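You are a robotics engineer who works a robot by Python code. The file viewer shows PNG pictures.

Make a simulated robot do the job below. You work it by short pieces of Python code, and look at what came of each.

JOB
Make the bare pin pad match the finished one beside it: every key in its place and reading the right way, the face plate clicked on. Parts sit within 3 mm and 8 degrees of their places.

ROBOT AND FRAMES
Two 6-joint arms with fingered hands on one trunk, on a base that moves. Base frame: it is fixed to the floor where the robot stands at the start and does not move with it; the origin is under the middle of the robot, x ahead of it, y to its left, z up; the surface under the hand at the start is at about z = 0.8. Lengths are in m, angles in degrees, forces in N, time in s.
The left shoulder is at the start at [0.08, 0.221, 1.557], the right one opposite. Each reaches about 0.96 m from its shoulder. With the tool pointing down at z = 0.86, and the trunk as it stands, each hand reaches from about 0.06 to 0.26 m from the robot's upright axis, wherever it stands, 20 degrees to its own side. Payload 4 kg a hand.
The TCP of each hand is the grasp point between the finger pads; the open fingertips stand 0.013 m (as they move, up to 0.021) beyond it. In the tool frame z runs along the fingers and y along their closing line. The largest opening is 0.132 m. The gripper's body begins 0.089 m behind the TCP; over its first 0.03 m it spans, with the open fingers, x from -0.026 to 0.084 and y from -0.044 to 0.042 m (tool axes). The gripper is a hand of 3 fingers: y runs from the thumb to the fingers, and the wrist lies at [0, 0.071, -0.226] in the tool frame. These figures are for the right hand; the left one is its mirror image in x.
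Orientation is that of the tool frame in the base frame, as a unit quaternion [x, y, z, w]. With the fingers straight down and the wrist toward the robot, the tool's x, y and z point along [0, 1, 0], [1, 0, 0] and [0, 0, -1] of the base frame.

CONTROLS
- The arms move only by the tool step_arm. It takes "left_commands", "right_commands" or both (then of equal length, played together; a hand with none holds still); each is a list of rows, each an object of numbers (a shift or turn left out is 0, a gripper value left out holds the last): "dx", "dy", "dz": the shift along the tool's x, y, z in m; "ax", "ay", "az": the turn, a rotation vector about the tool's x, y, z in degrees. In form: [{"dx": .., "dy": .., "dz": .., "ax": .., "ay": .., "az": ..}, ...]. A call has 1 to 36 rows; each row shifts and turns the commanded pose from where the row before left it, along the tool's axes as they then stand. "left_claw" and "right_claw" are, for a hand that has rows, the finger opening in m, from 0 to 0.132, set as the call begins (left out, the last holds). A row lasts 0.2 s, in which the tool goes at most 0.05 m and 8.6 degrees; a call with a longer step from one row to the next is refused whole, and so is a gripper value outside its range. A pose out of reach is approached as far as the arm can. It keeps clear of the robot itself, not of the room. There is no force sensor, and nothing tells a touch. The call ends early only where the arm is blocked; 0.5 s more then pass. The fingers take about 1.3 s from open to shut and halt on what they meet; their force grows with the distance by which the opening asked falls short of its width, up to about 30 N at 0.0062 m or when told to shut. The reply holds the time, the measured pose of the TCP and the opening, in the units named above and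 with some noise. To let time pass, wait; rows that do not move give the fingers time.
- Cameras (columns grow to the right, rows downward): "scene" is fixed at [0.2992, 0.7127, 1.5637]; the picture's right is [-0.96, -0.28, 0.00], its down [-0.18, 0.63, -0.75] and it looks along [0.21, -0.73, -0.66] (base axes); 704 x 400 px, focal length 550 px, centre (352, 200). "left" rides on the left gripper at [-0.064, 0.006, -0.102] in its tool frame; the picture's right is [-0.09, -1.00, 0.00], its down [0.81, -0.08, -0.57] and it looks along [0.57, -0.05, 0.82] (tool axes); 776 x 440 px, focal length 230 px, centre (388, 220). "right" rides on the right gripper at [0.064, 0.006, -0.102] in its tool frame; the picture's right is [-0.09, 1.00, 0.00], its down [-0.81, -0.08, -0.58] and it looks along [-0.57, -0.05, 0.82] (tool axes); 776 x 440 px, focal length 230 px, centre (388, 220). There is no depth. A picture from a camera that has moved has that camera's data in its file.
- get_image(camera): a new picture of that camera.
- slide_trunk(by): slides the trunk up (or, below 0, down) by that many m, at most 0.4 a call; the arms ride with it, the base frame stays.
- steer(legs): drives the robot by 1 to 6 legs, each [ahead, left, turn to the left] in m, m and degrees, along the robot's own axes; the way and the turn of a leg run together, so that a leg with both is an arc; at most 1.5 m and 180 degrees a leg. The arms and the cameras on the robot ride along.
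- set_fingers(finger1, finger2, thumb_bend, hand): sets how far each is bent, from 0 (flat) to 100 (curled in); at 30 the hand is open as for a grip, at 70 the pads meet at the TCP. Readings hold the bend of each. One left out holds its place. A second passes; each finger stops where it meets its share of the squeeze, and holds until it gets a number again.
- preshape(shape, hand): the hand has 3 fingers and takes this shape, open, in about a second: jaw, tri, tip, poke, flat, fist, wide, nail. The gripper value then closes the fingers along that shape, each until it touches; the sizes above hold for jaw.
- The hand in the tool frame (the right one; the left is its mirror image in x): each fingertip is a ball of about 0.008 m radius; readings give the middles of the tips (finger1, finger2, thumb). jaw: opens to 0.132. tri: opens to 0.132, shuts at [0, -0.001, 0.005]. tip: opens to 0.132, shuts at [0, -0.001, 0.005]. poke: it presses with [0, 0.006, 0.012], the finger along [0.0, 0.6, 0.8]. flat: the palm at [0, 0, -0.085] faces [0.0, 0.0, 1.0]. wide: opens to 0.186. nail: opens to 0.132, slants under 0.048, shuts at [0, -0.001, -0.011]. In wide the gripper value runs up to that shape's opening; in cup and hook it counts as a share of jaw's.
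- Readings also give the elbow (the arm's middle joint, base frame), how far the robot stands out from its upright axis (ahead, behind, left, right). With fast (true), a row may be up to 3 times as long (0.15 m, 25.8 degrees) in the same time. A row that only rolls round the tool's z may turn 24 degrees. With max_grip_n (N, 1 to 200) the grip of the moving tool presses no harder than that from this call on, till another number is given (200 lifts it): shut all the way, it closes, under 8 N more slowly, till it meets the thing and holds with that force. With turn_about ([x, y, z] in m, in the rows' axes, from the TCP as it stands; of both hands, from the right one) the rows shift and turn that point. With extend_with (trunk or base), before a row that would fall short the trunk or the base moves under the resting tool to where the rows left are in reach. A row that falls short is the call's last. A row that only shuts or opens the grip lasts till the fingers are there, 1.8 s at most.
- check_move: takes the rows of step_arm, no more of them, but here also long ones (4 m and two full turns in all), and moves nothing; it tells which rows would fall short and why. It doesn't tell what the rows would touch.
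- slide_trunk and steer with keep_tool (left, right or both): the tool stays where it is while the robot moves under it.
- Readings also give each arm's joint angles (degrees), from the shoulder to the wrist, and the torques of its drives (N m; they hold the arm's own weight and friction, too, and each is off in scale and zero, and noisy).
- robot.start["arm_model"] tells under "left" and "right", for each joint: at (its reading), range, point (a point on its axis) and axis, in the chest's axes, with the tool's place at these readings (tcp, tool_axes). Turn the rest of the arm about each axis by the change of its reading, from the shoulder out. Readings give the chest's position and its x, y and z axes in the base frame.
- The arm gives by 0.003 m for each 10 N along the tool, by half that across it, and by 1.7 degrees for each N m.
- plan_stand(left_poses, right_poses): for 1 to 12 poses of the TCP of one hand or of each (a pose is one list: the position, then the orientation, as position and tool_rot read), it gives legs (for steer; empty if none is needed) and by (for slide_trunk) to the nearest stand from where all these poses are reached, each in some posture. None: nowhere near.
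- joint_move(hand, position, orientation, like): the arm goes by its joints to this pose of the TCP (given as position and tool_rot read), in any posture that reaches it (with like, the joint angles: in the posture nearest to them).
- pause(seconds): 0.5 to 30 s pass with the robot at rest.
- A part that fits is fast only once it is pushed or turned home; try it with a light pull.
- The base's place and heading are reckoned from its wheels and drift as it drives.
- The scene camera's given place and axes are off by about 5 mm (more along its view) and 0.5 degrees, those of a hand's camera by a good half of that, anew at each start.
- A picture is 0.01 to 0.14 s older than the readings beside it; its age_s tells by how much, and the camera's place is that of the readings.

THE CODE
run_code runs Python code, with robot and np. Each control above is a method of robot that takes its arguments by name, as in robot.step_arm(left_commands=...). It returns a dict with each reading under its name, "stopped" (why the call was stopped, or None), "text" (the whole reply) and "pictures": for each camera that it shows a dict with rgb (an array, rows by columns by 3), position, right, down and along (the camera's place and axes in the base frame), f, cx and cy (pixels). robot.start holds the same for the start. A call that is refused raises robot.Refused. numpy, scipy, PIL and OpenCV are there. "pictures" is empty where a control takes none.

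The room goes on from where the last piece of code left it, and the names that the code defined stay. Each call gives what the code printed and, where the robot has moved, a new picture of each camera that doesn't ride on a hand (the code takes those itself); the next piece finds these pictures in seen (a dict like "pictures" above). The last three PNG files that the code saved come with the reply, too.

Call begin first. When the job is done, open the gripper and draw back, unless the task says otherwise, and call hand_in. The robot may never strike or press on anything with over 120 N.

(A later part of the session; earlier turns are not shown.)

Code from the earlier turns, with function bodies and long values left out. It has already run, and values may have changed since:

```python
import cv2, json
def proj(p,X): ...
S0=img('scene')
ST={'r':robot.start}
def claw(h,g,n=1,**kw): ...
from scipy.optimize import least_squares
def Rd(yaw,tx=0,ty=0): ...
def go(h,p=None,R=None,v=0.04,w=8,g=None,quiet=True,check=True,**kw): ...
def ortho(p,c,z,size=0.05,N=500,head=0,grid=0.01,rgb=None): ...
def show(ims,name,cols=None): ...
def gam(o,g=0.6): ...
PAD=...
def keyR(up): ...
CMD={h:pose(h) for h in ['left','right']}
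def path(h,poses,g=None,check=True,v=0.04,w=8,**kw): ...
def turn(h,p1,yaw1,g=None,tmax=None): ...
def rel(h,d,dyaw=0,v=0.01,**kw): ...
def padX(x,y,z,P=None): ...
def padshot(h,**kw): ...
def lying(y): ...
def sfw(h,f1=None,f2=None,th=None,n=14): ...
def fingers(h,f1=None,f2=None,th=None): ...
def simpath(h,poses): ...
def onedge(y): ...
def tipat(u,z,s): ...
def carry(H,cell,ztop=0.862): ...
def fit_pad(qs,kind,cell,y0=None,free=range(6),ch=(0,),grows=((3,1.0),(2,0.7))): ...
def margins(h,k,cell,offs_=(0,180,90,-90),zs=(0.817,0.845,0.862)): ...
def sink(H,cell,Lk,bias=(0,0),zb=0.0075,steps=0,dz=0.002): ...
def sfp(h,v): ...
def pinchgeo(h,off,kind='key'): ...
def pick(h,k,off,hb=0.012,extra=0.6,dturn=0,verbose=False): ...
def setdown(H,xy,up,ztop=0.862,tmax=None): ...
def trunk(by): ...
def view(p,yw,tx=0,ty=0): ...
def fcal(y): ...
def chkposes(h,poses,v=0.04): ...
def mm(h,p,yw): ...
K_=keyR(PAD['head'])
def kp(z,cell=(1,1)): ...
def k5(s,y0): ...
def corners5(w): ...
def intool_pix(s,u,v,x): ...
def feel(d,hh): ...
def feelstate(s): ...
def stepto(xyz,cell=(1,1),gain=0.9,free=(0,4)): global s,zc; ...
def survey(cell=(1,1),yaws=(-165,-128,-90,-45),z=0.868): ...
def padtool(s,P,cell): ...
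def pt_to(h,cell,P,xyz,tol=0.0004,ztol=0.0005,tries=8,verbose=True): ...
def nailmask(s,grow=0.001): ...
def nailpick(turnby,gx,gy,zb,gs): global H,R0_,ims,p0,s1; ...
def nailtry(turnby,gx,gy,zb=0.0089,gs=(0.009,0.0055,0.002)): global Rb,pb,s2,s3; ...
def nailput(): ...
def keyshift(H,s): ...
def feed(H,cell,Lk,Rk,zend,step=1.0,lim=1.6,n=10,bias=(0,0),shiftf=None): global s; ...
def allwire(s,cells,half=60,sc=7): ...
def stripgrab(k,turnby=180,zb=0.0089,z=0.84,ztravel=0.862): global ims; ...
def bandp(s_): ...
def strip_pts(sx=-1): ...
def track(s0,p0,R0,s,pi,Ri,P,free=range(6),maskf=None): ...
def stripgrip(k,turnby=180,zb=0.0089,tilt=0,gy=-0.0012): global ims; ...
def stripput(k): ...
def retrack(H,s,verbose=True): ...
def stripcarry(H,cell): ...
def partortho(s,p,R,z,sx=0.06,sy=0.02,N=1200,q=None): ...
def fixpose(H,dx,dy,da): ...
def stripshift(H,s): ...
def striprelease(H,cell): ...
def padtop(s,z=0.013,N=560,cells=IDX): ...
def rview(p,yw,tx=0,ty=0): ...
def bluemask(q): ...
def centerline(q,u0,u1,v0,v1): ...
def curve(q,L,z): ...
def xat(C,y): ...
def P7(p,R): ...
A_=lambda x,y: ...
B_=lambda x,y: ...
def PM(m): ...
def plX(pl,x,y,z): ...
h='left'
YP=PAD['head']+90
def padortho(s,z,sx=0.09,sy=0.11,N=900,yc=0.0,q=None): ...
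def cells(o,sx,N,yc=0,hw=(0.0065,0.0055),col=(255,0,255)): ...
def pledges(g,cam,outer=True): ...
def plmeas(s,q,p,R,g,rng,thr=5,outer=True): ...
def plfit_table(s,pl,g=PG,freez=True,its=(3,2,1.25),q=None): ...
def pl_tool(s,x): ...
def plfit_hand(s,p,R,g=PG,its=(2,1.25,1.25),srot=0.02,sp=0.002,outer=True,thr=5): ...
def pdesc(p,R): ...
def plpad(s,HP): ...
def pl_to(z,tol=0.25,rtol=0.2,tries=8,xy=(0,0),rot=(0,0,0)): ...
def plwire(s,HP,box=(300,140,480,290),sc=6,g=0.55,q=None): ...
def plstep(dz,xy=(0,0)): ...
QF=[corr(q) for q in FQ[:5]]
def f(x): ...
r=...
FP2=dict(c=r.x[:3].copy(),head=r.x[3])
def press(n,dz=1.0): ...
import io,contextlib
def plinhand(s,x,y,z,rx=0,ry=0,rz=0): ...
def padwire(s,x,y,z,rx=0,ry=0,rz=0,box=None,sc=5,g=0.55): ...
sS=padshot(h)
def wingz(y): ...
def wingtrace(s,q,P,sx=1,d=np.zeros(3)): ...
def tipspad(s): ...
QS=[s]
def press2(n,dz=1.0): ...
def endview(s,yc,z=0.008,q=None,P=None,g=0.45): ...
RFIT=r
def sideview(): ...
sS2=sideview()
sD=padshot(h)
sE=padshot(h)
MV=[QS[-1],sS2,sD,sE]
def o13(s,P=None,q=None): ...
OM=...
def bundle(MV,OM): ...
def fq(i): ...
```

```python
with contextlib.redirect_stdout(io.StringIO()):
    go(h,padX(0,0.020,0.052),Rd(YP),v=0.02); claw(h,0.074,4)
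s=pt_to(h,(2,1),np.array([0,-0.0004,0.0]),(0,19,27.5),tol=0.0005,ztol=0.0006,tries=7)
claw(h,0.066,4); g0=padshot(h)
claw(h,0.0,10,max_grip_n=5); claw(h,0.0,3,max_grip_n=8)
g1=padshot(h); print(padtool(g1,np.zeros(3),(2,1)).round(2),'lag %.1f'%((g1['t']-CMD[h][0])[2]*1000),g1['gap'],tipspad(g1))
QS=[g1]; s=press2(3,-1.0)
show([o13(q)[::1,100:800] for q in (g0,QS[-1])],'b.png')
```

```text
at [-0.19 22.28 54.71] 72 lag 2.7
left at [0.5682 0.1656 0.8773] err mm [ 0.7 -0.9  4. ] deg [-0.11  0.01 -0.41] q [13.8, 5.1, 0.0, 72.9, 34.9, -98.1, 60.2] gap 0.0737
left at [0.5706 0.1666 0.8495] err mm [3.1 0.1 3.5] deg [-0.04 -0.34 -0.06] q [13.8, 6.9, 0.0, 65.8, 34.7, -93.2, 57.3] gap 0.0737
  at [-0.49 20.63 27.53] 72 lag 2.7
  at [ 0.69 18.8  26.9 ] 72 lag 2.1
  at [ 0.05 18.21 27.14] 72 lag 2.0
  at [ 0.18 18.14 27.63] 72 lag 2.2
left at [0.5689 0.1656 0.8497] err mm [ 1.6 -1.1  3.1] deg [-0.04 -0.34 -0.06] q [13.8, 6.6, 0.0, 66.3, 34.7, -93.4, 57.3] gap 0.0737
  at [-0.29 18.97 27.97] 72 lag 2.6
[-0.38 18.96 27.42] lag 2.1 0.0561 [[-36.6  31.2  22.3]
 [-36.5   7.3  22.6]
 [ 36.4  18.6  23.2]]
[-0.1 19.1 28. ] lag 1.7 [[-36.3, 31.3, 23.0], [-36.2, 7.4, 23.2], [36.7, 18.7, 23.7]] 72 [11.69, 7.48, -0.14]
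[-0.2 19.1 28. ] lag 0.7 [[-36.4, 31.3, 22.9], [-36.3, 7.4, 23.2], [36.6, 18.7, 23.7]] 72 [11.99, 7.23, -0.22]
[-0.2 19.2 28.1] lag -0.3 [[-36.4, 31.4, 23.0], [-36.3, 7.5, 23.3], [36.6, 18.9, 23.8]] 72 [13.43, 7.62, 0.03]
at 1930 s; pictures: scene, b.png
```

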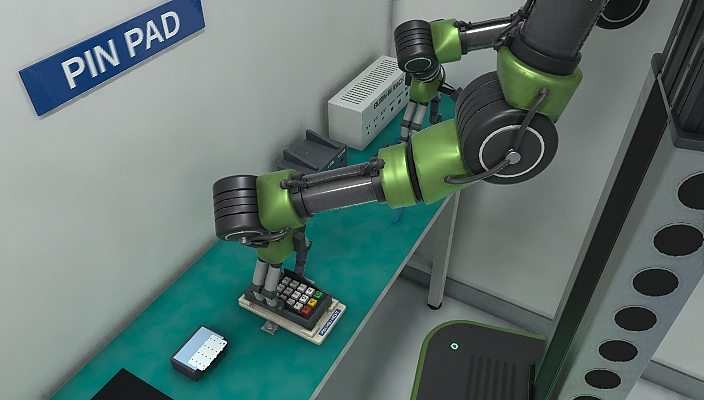

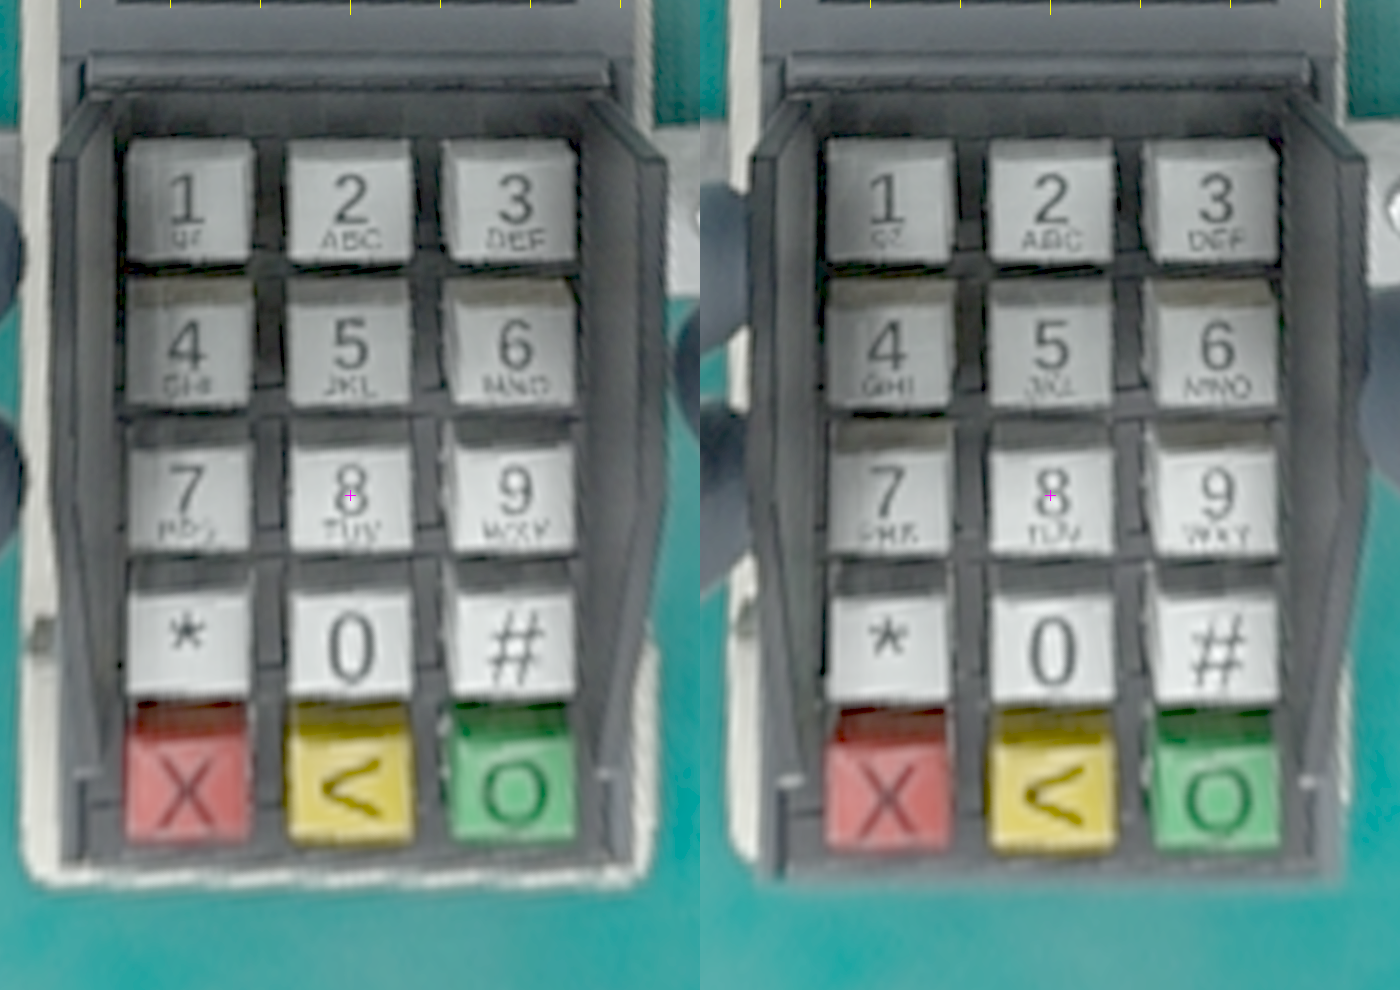

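```python
s=press2(3,1.0); s=press2(1,0.5)
claw(h,0.062,5); claw(h,0.072,3,max_grip_n=200)
g2=padshot(h); print(padtool(g2,np.zeros(3),(2,1)).round(2),g2['o']['d'],g0['o']['d'])
def wide(s): return gam(ortho(s['o'],padX(0,0.015,0)[:2],PAD['c'][2]-0.005,(0.15,0.22),600,PAD['head']),0.6)
show([wide(q) for q in (g0,QS[3],g2)],'b.png')
```

```text
[-0.3 19.1 27.9] lag 0.6 [[-36.5, 31.4, 22.9], [-36.4, 7.5, 23.1], [36.5, 18.8, 23.7]] 72 [12.84, 7.19, 0.03]
[-0.2 19.1 27.9] lag 1.6 [[-36.5, 31.3, 22.8], [-36.3, 7.4, 23.1], [36.6, 18.8, 23.6]] 72 [12.85, 7.37, 0.02]
[-0.3 19.4 28.1] lag 2.8 [[-36.5, 31.6, 23.0], [-36.4, 7.7, 23.3], [36.5, 19.0, 23.8]] 72 [13.79, 7.84, 0.32]
[-0.3 19.4 28.2] lag 3.3 [[-36.5, 31.6, 23.1], [-36.4, 7.7, 23.4], [36.5, 19.0, 23.9]] 72 [13.61, 7.84, 0.5]
[-0.24 20.15 27.74] [ 0.0009  0.0002  0.0007  0.      0.0001 -0.0001] [0.0006 0.0007 0.0001 0.     0.     0.0002]
at 1937 s; pictures: scene, b.png
```

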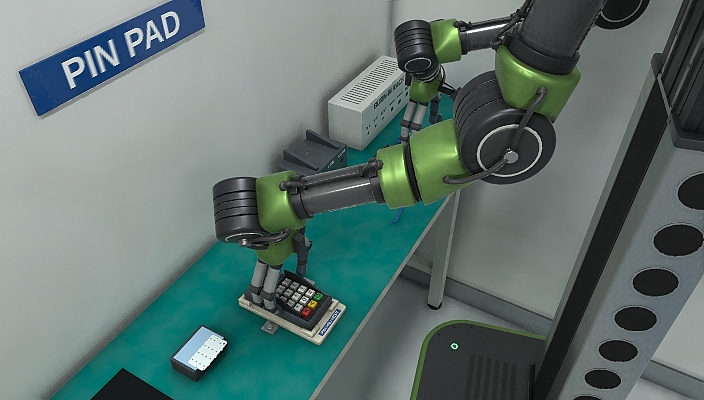

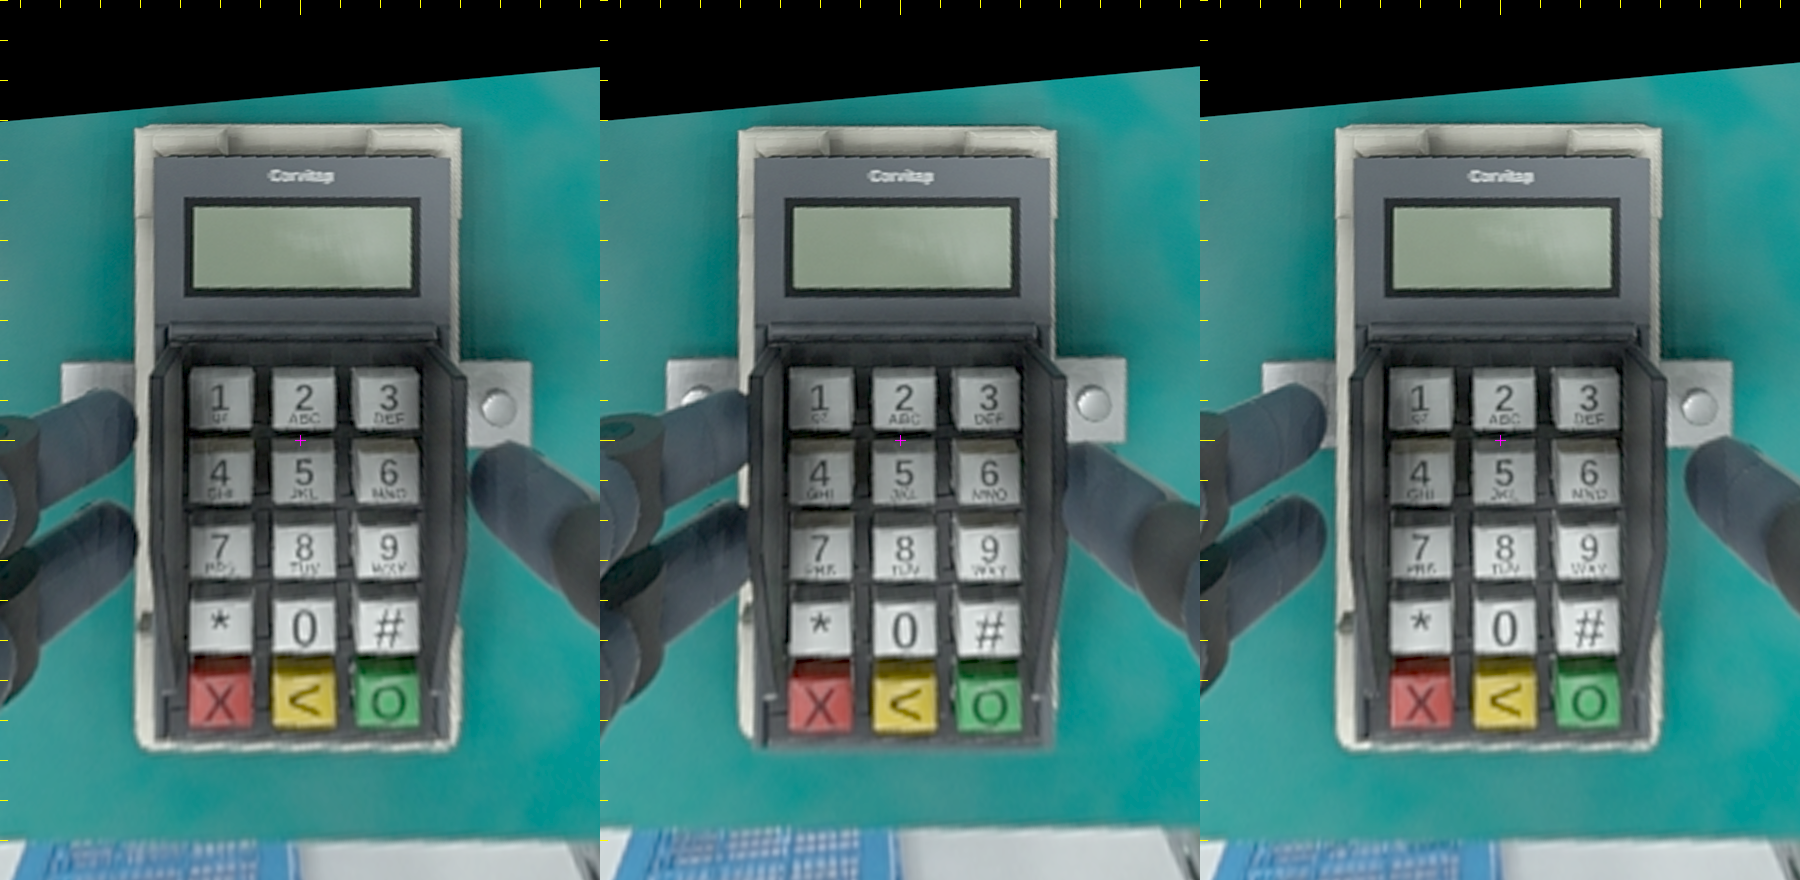

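```python
with contextlib.redirect_stdout(io.StringIO()): rel(h,[0,0,0.03],v=0.008)
OF=[dict(k2=(453,196),k8=(453,479),k0=(453,633),kX=(293,776),kO=(612,776),wlo=(250,111),wli=(274,112),wri=(805,110),wro=(832,108),llo=(192,755),lli=(216,757)),
dict(k2=(452,192),k8=(452,477),k0=(452,630),kX=(293,773),kO=(612,773),wlo=(243,83),wli=(268,83),wri=(799,81),wro=(824,78),llo=(188,751),lli=(212,752),lri=(695,752),lro=(720,750)),
dict(k2=(453,189),k8=(453,473),k0=(453,627),kX=(293,770),kO=(613,769),wri=(786,5),wro=(812,3),llo=(192,747),lli=(217,747),lri=(693,750),lro=(718,750)),
dict(k2=(450,190),k8=(449,474),k0=(449,629),kX=(289,770),wlo=(172,19),wli=(198,20),llo=(184,754),lli=(209,754))]
PADmine=PAD
try:
    PAD=FP2; bundle([dict(o=fq(i)) for i in range(4)],OF)
    print([ (keyR(FP2['head']).T@(fq(i)['position']-FP2['c'])*1000).round() for i in range(4)])
finally: PAD=PADmine
print([(K_.T@(s['o']['position']-PAD['c'])*1000).round() for s in MV])
```

```text
{'zl': np.float64(27.39), 'zr': np.float64(27.61), 'W': np.float64(29.28), 'xc': np.float64(-0.11), 'y0': np.float64(42.77), 'zk': np.float64(13.78), 'zll': np.float64(13.91), 'zlr': np.float64(13.65), 'yl': np.float64(-28.54), 'xl': np.float64(0.06)} 0.17651908544278225 [0.44 0.45 0.12 0.26 0.23 0.46 0.48 0.53 0.17 0.26]
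[array([-100.,   42.,  168.]), array([-88.,  14., 164.]), array([-76., -66., 164.]), array([-17., -47., 156.])]
[array([ -7.,   8., 151.]), array([-82.,   5., 159.]), array([ -6.,  97., 160.]), array([ 42.,  65., 158.])]
at 1939 s; pictures: scene
```

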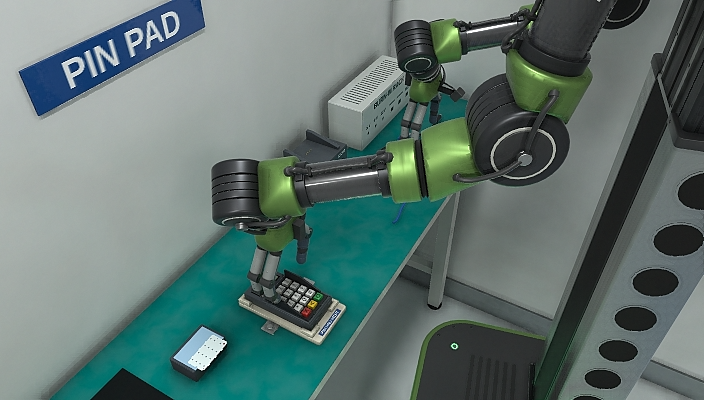

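```python
with contextlib.redirect_stdout(io.StringIO()):
    claw(h,0.12,3); go(h,padX(0,-0.02,0.062),Rd(YP,0,19),v=0.02,w=5)
sF=padshot(h)
show([gam(ortho(sF['o'],padX(0,0.02,0)[:2],PAD['c'][2]+0.013,(0.11,0.18),550,PAD['head']),0.6),gam(ortho(fq(2),padX(0,0.02,0,FP2)[:2],FP2['c'][2]+0.013,(0.11,0.18),550,FP2['head']),0.6),gam(ortho(fq(3),padX(0,0.02,0,FP2)[:2],FP2['c'][2]+0.013,(0.11,0.18),550,FP2['head']),0.6)],'b.png')
for hh,ps in (('left',[((0.52,0.20,0.92),Rd(100)),((0.44,0.26,0.96),Rd(140))]),('right',[((0.42,-0.29,0.92),Rd(100)),((0.42,-0.27,0.96),Rd(115))])):
    t=chkposes(hh,ps); print(hh,t)
    if 'every row' in t:
        path(hh,ps,v=0.03,w=6); claw(hh,0.11,3)
print(ST['r']['left_position'],ST['r']['right_position'])
sc=robot.get_image(camera='scene')['pictures']['scene']
S0rgb=S0['rgb'] if isinstance(S0,dict) else S0
show([cv2.resize(a,None,fx=2,fy=2,interpolation=cv2.INTER_CUBIC) for a in (S0rgb,sc['rgb'])],'a.png',1)
```

```text
left every row is in reach
right every row is in reach
[0.4423, 0.2593, 0.9617] [0.4181, -0.2717, 0.9592]
at 1950 s; pictures: scene, b.png, a.png
```

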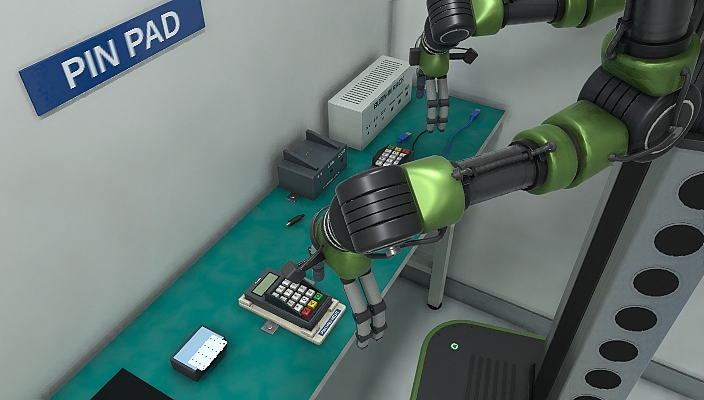

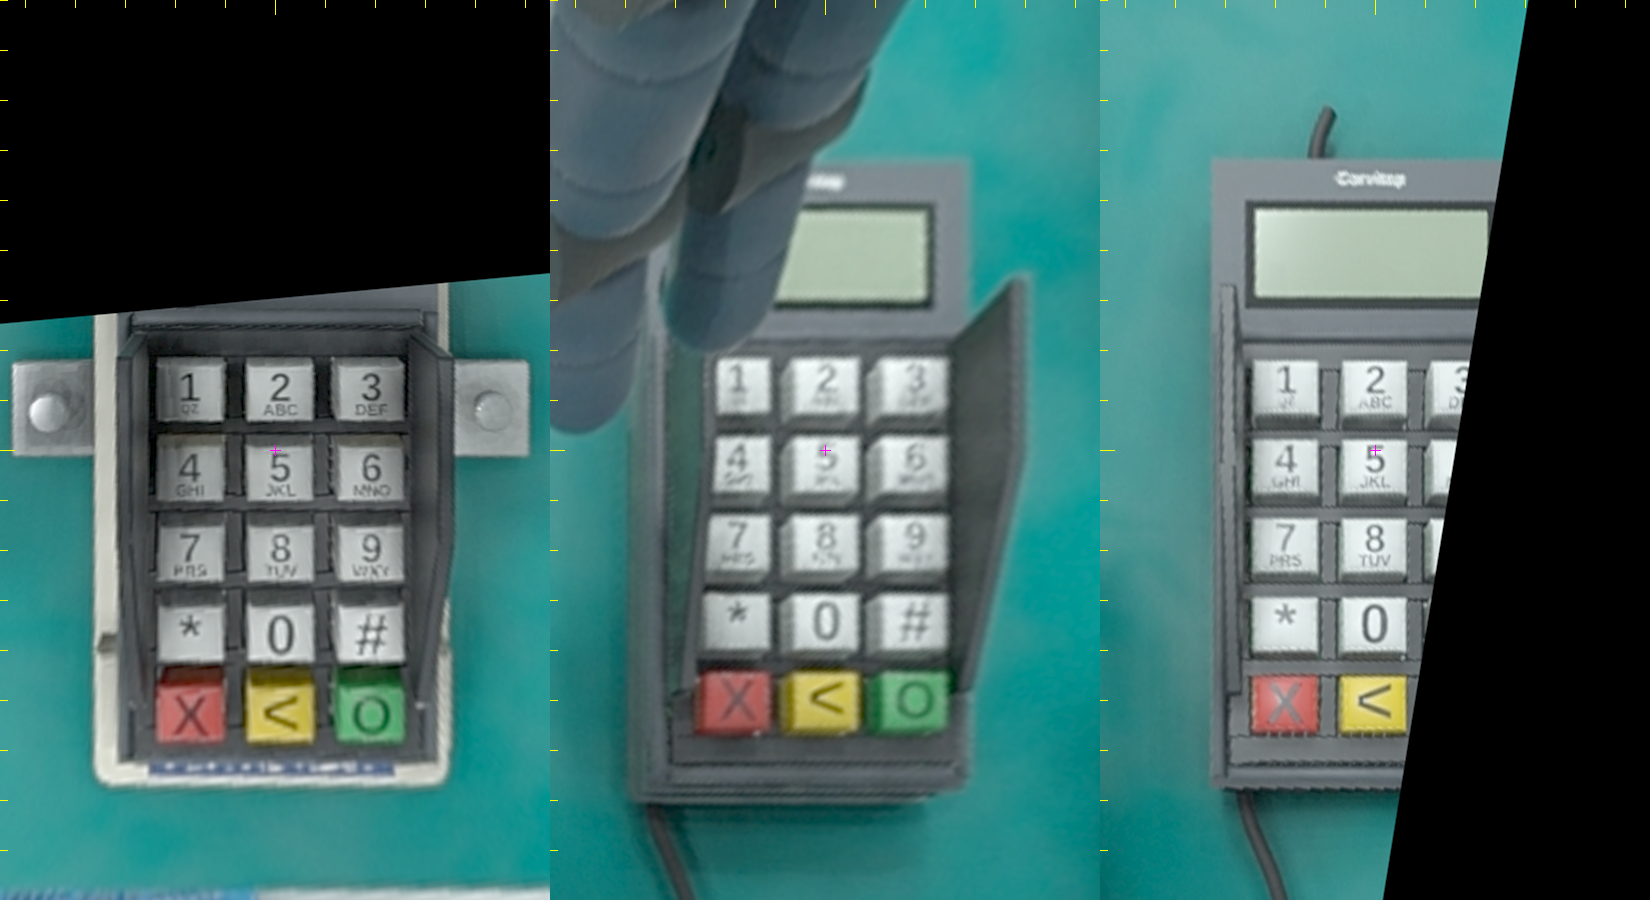

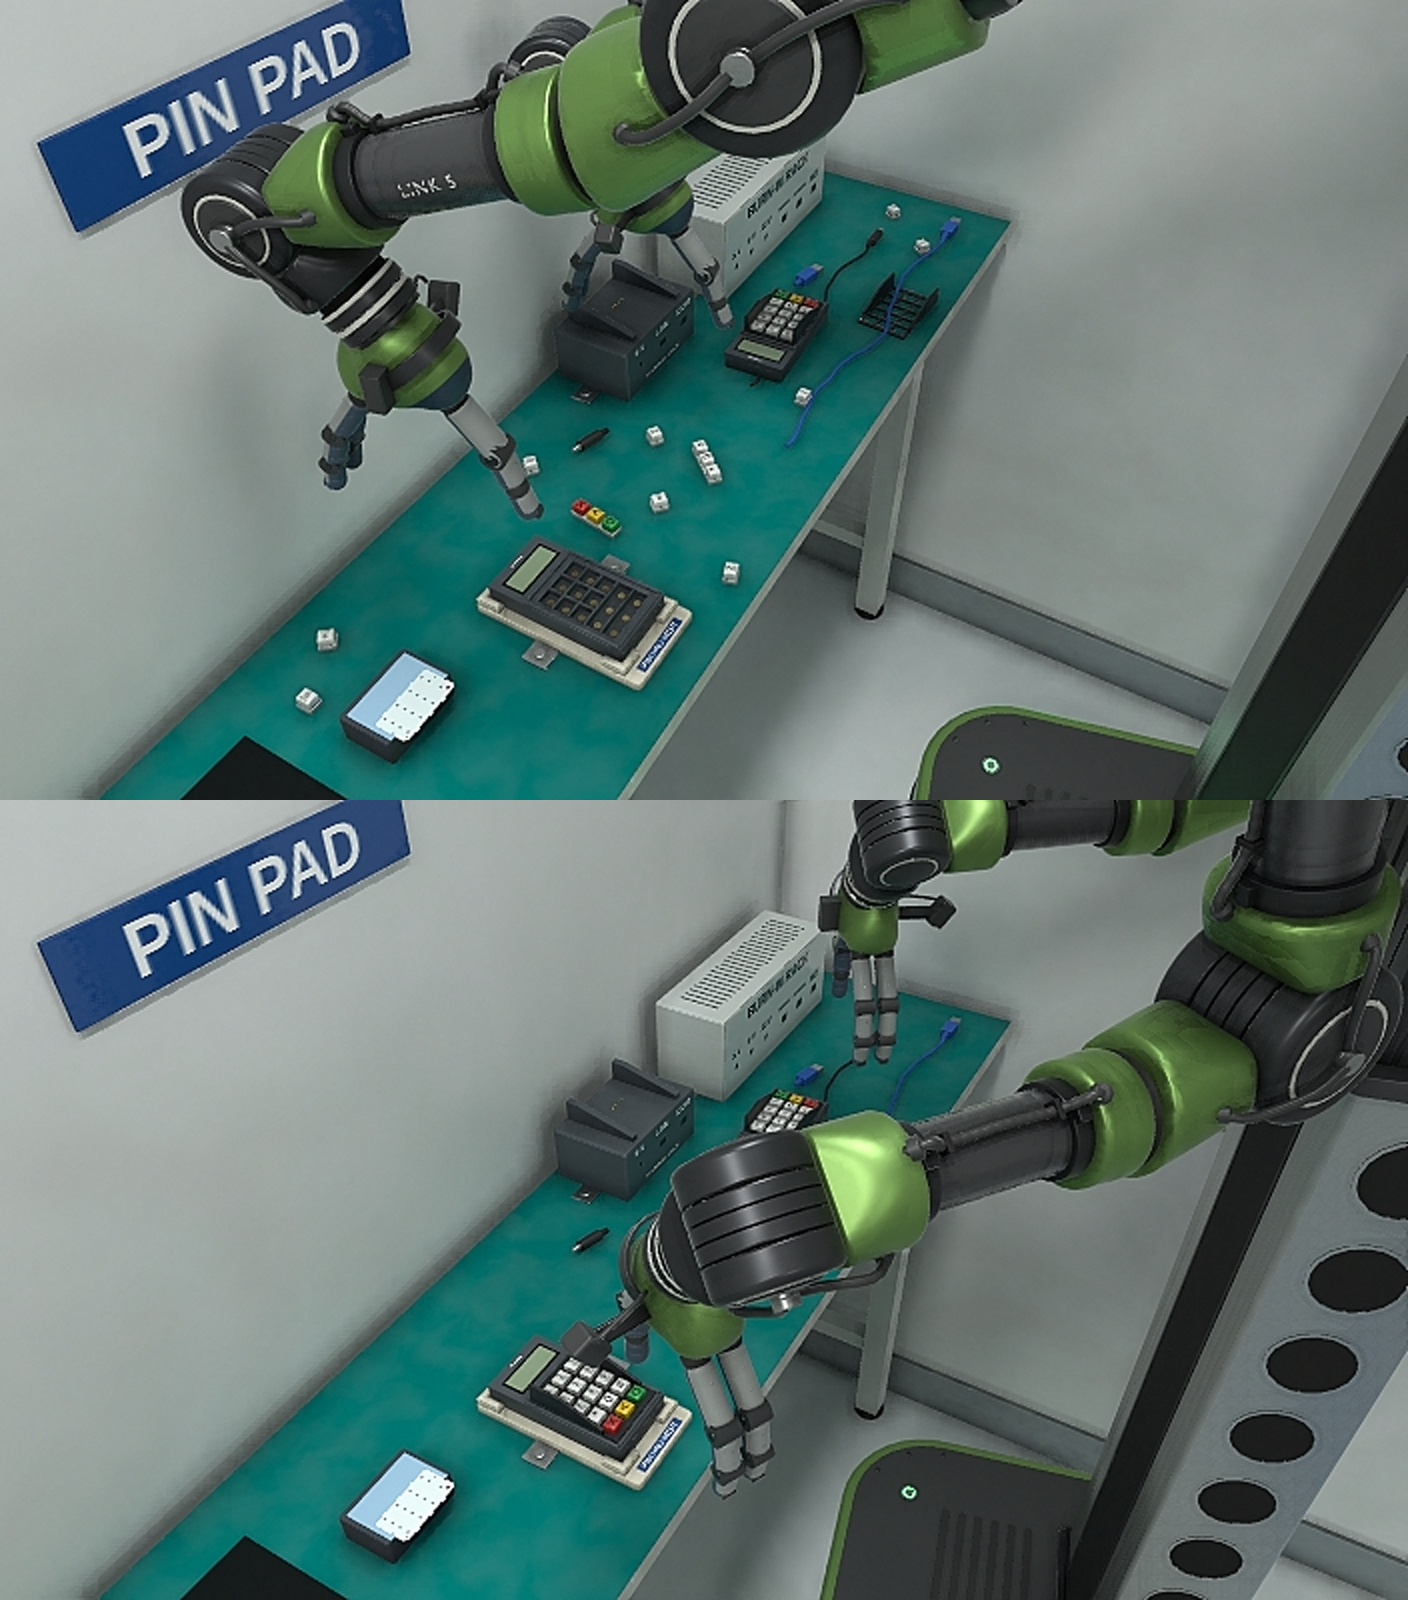

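Request:
hand_in()

```text
Handed in.
```

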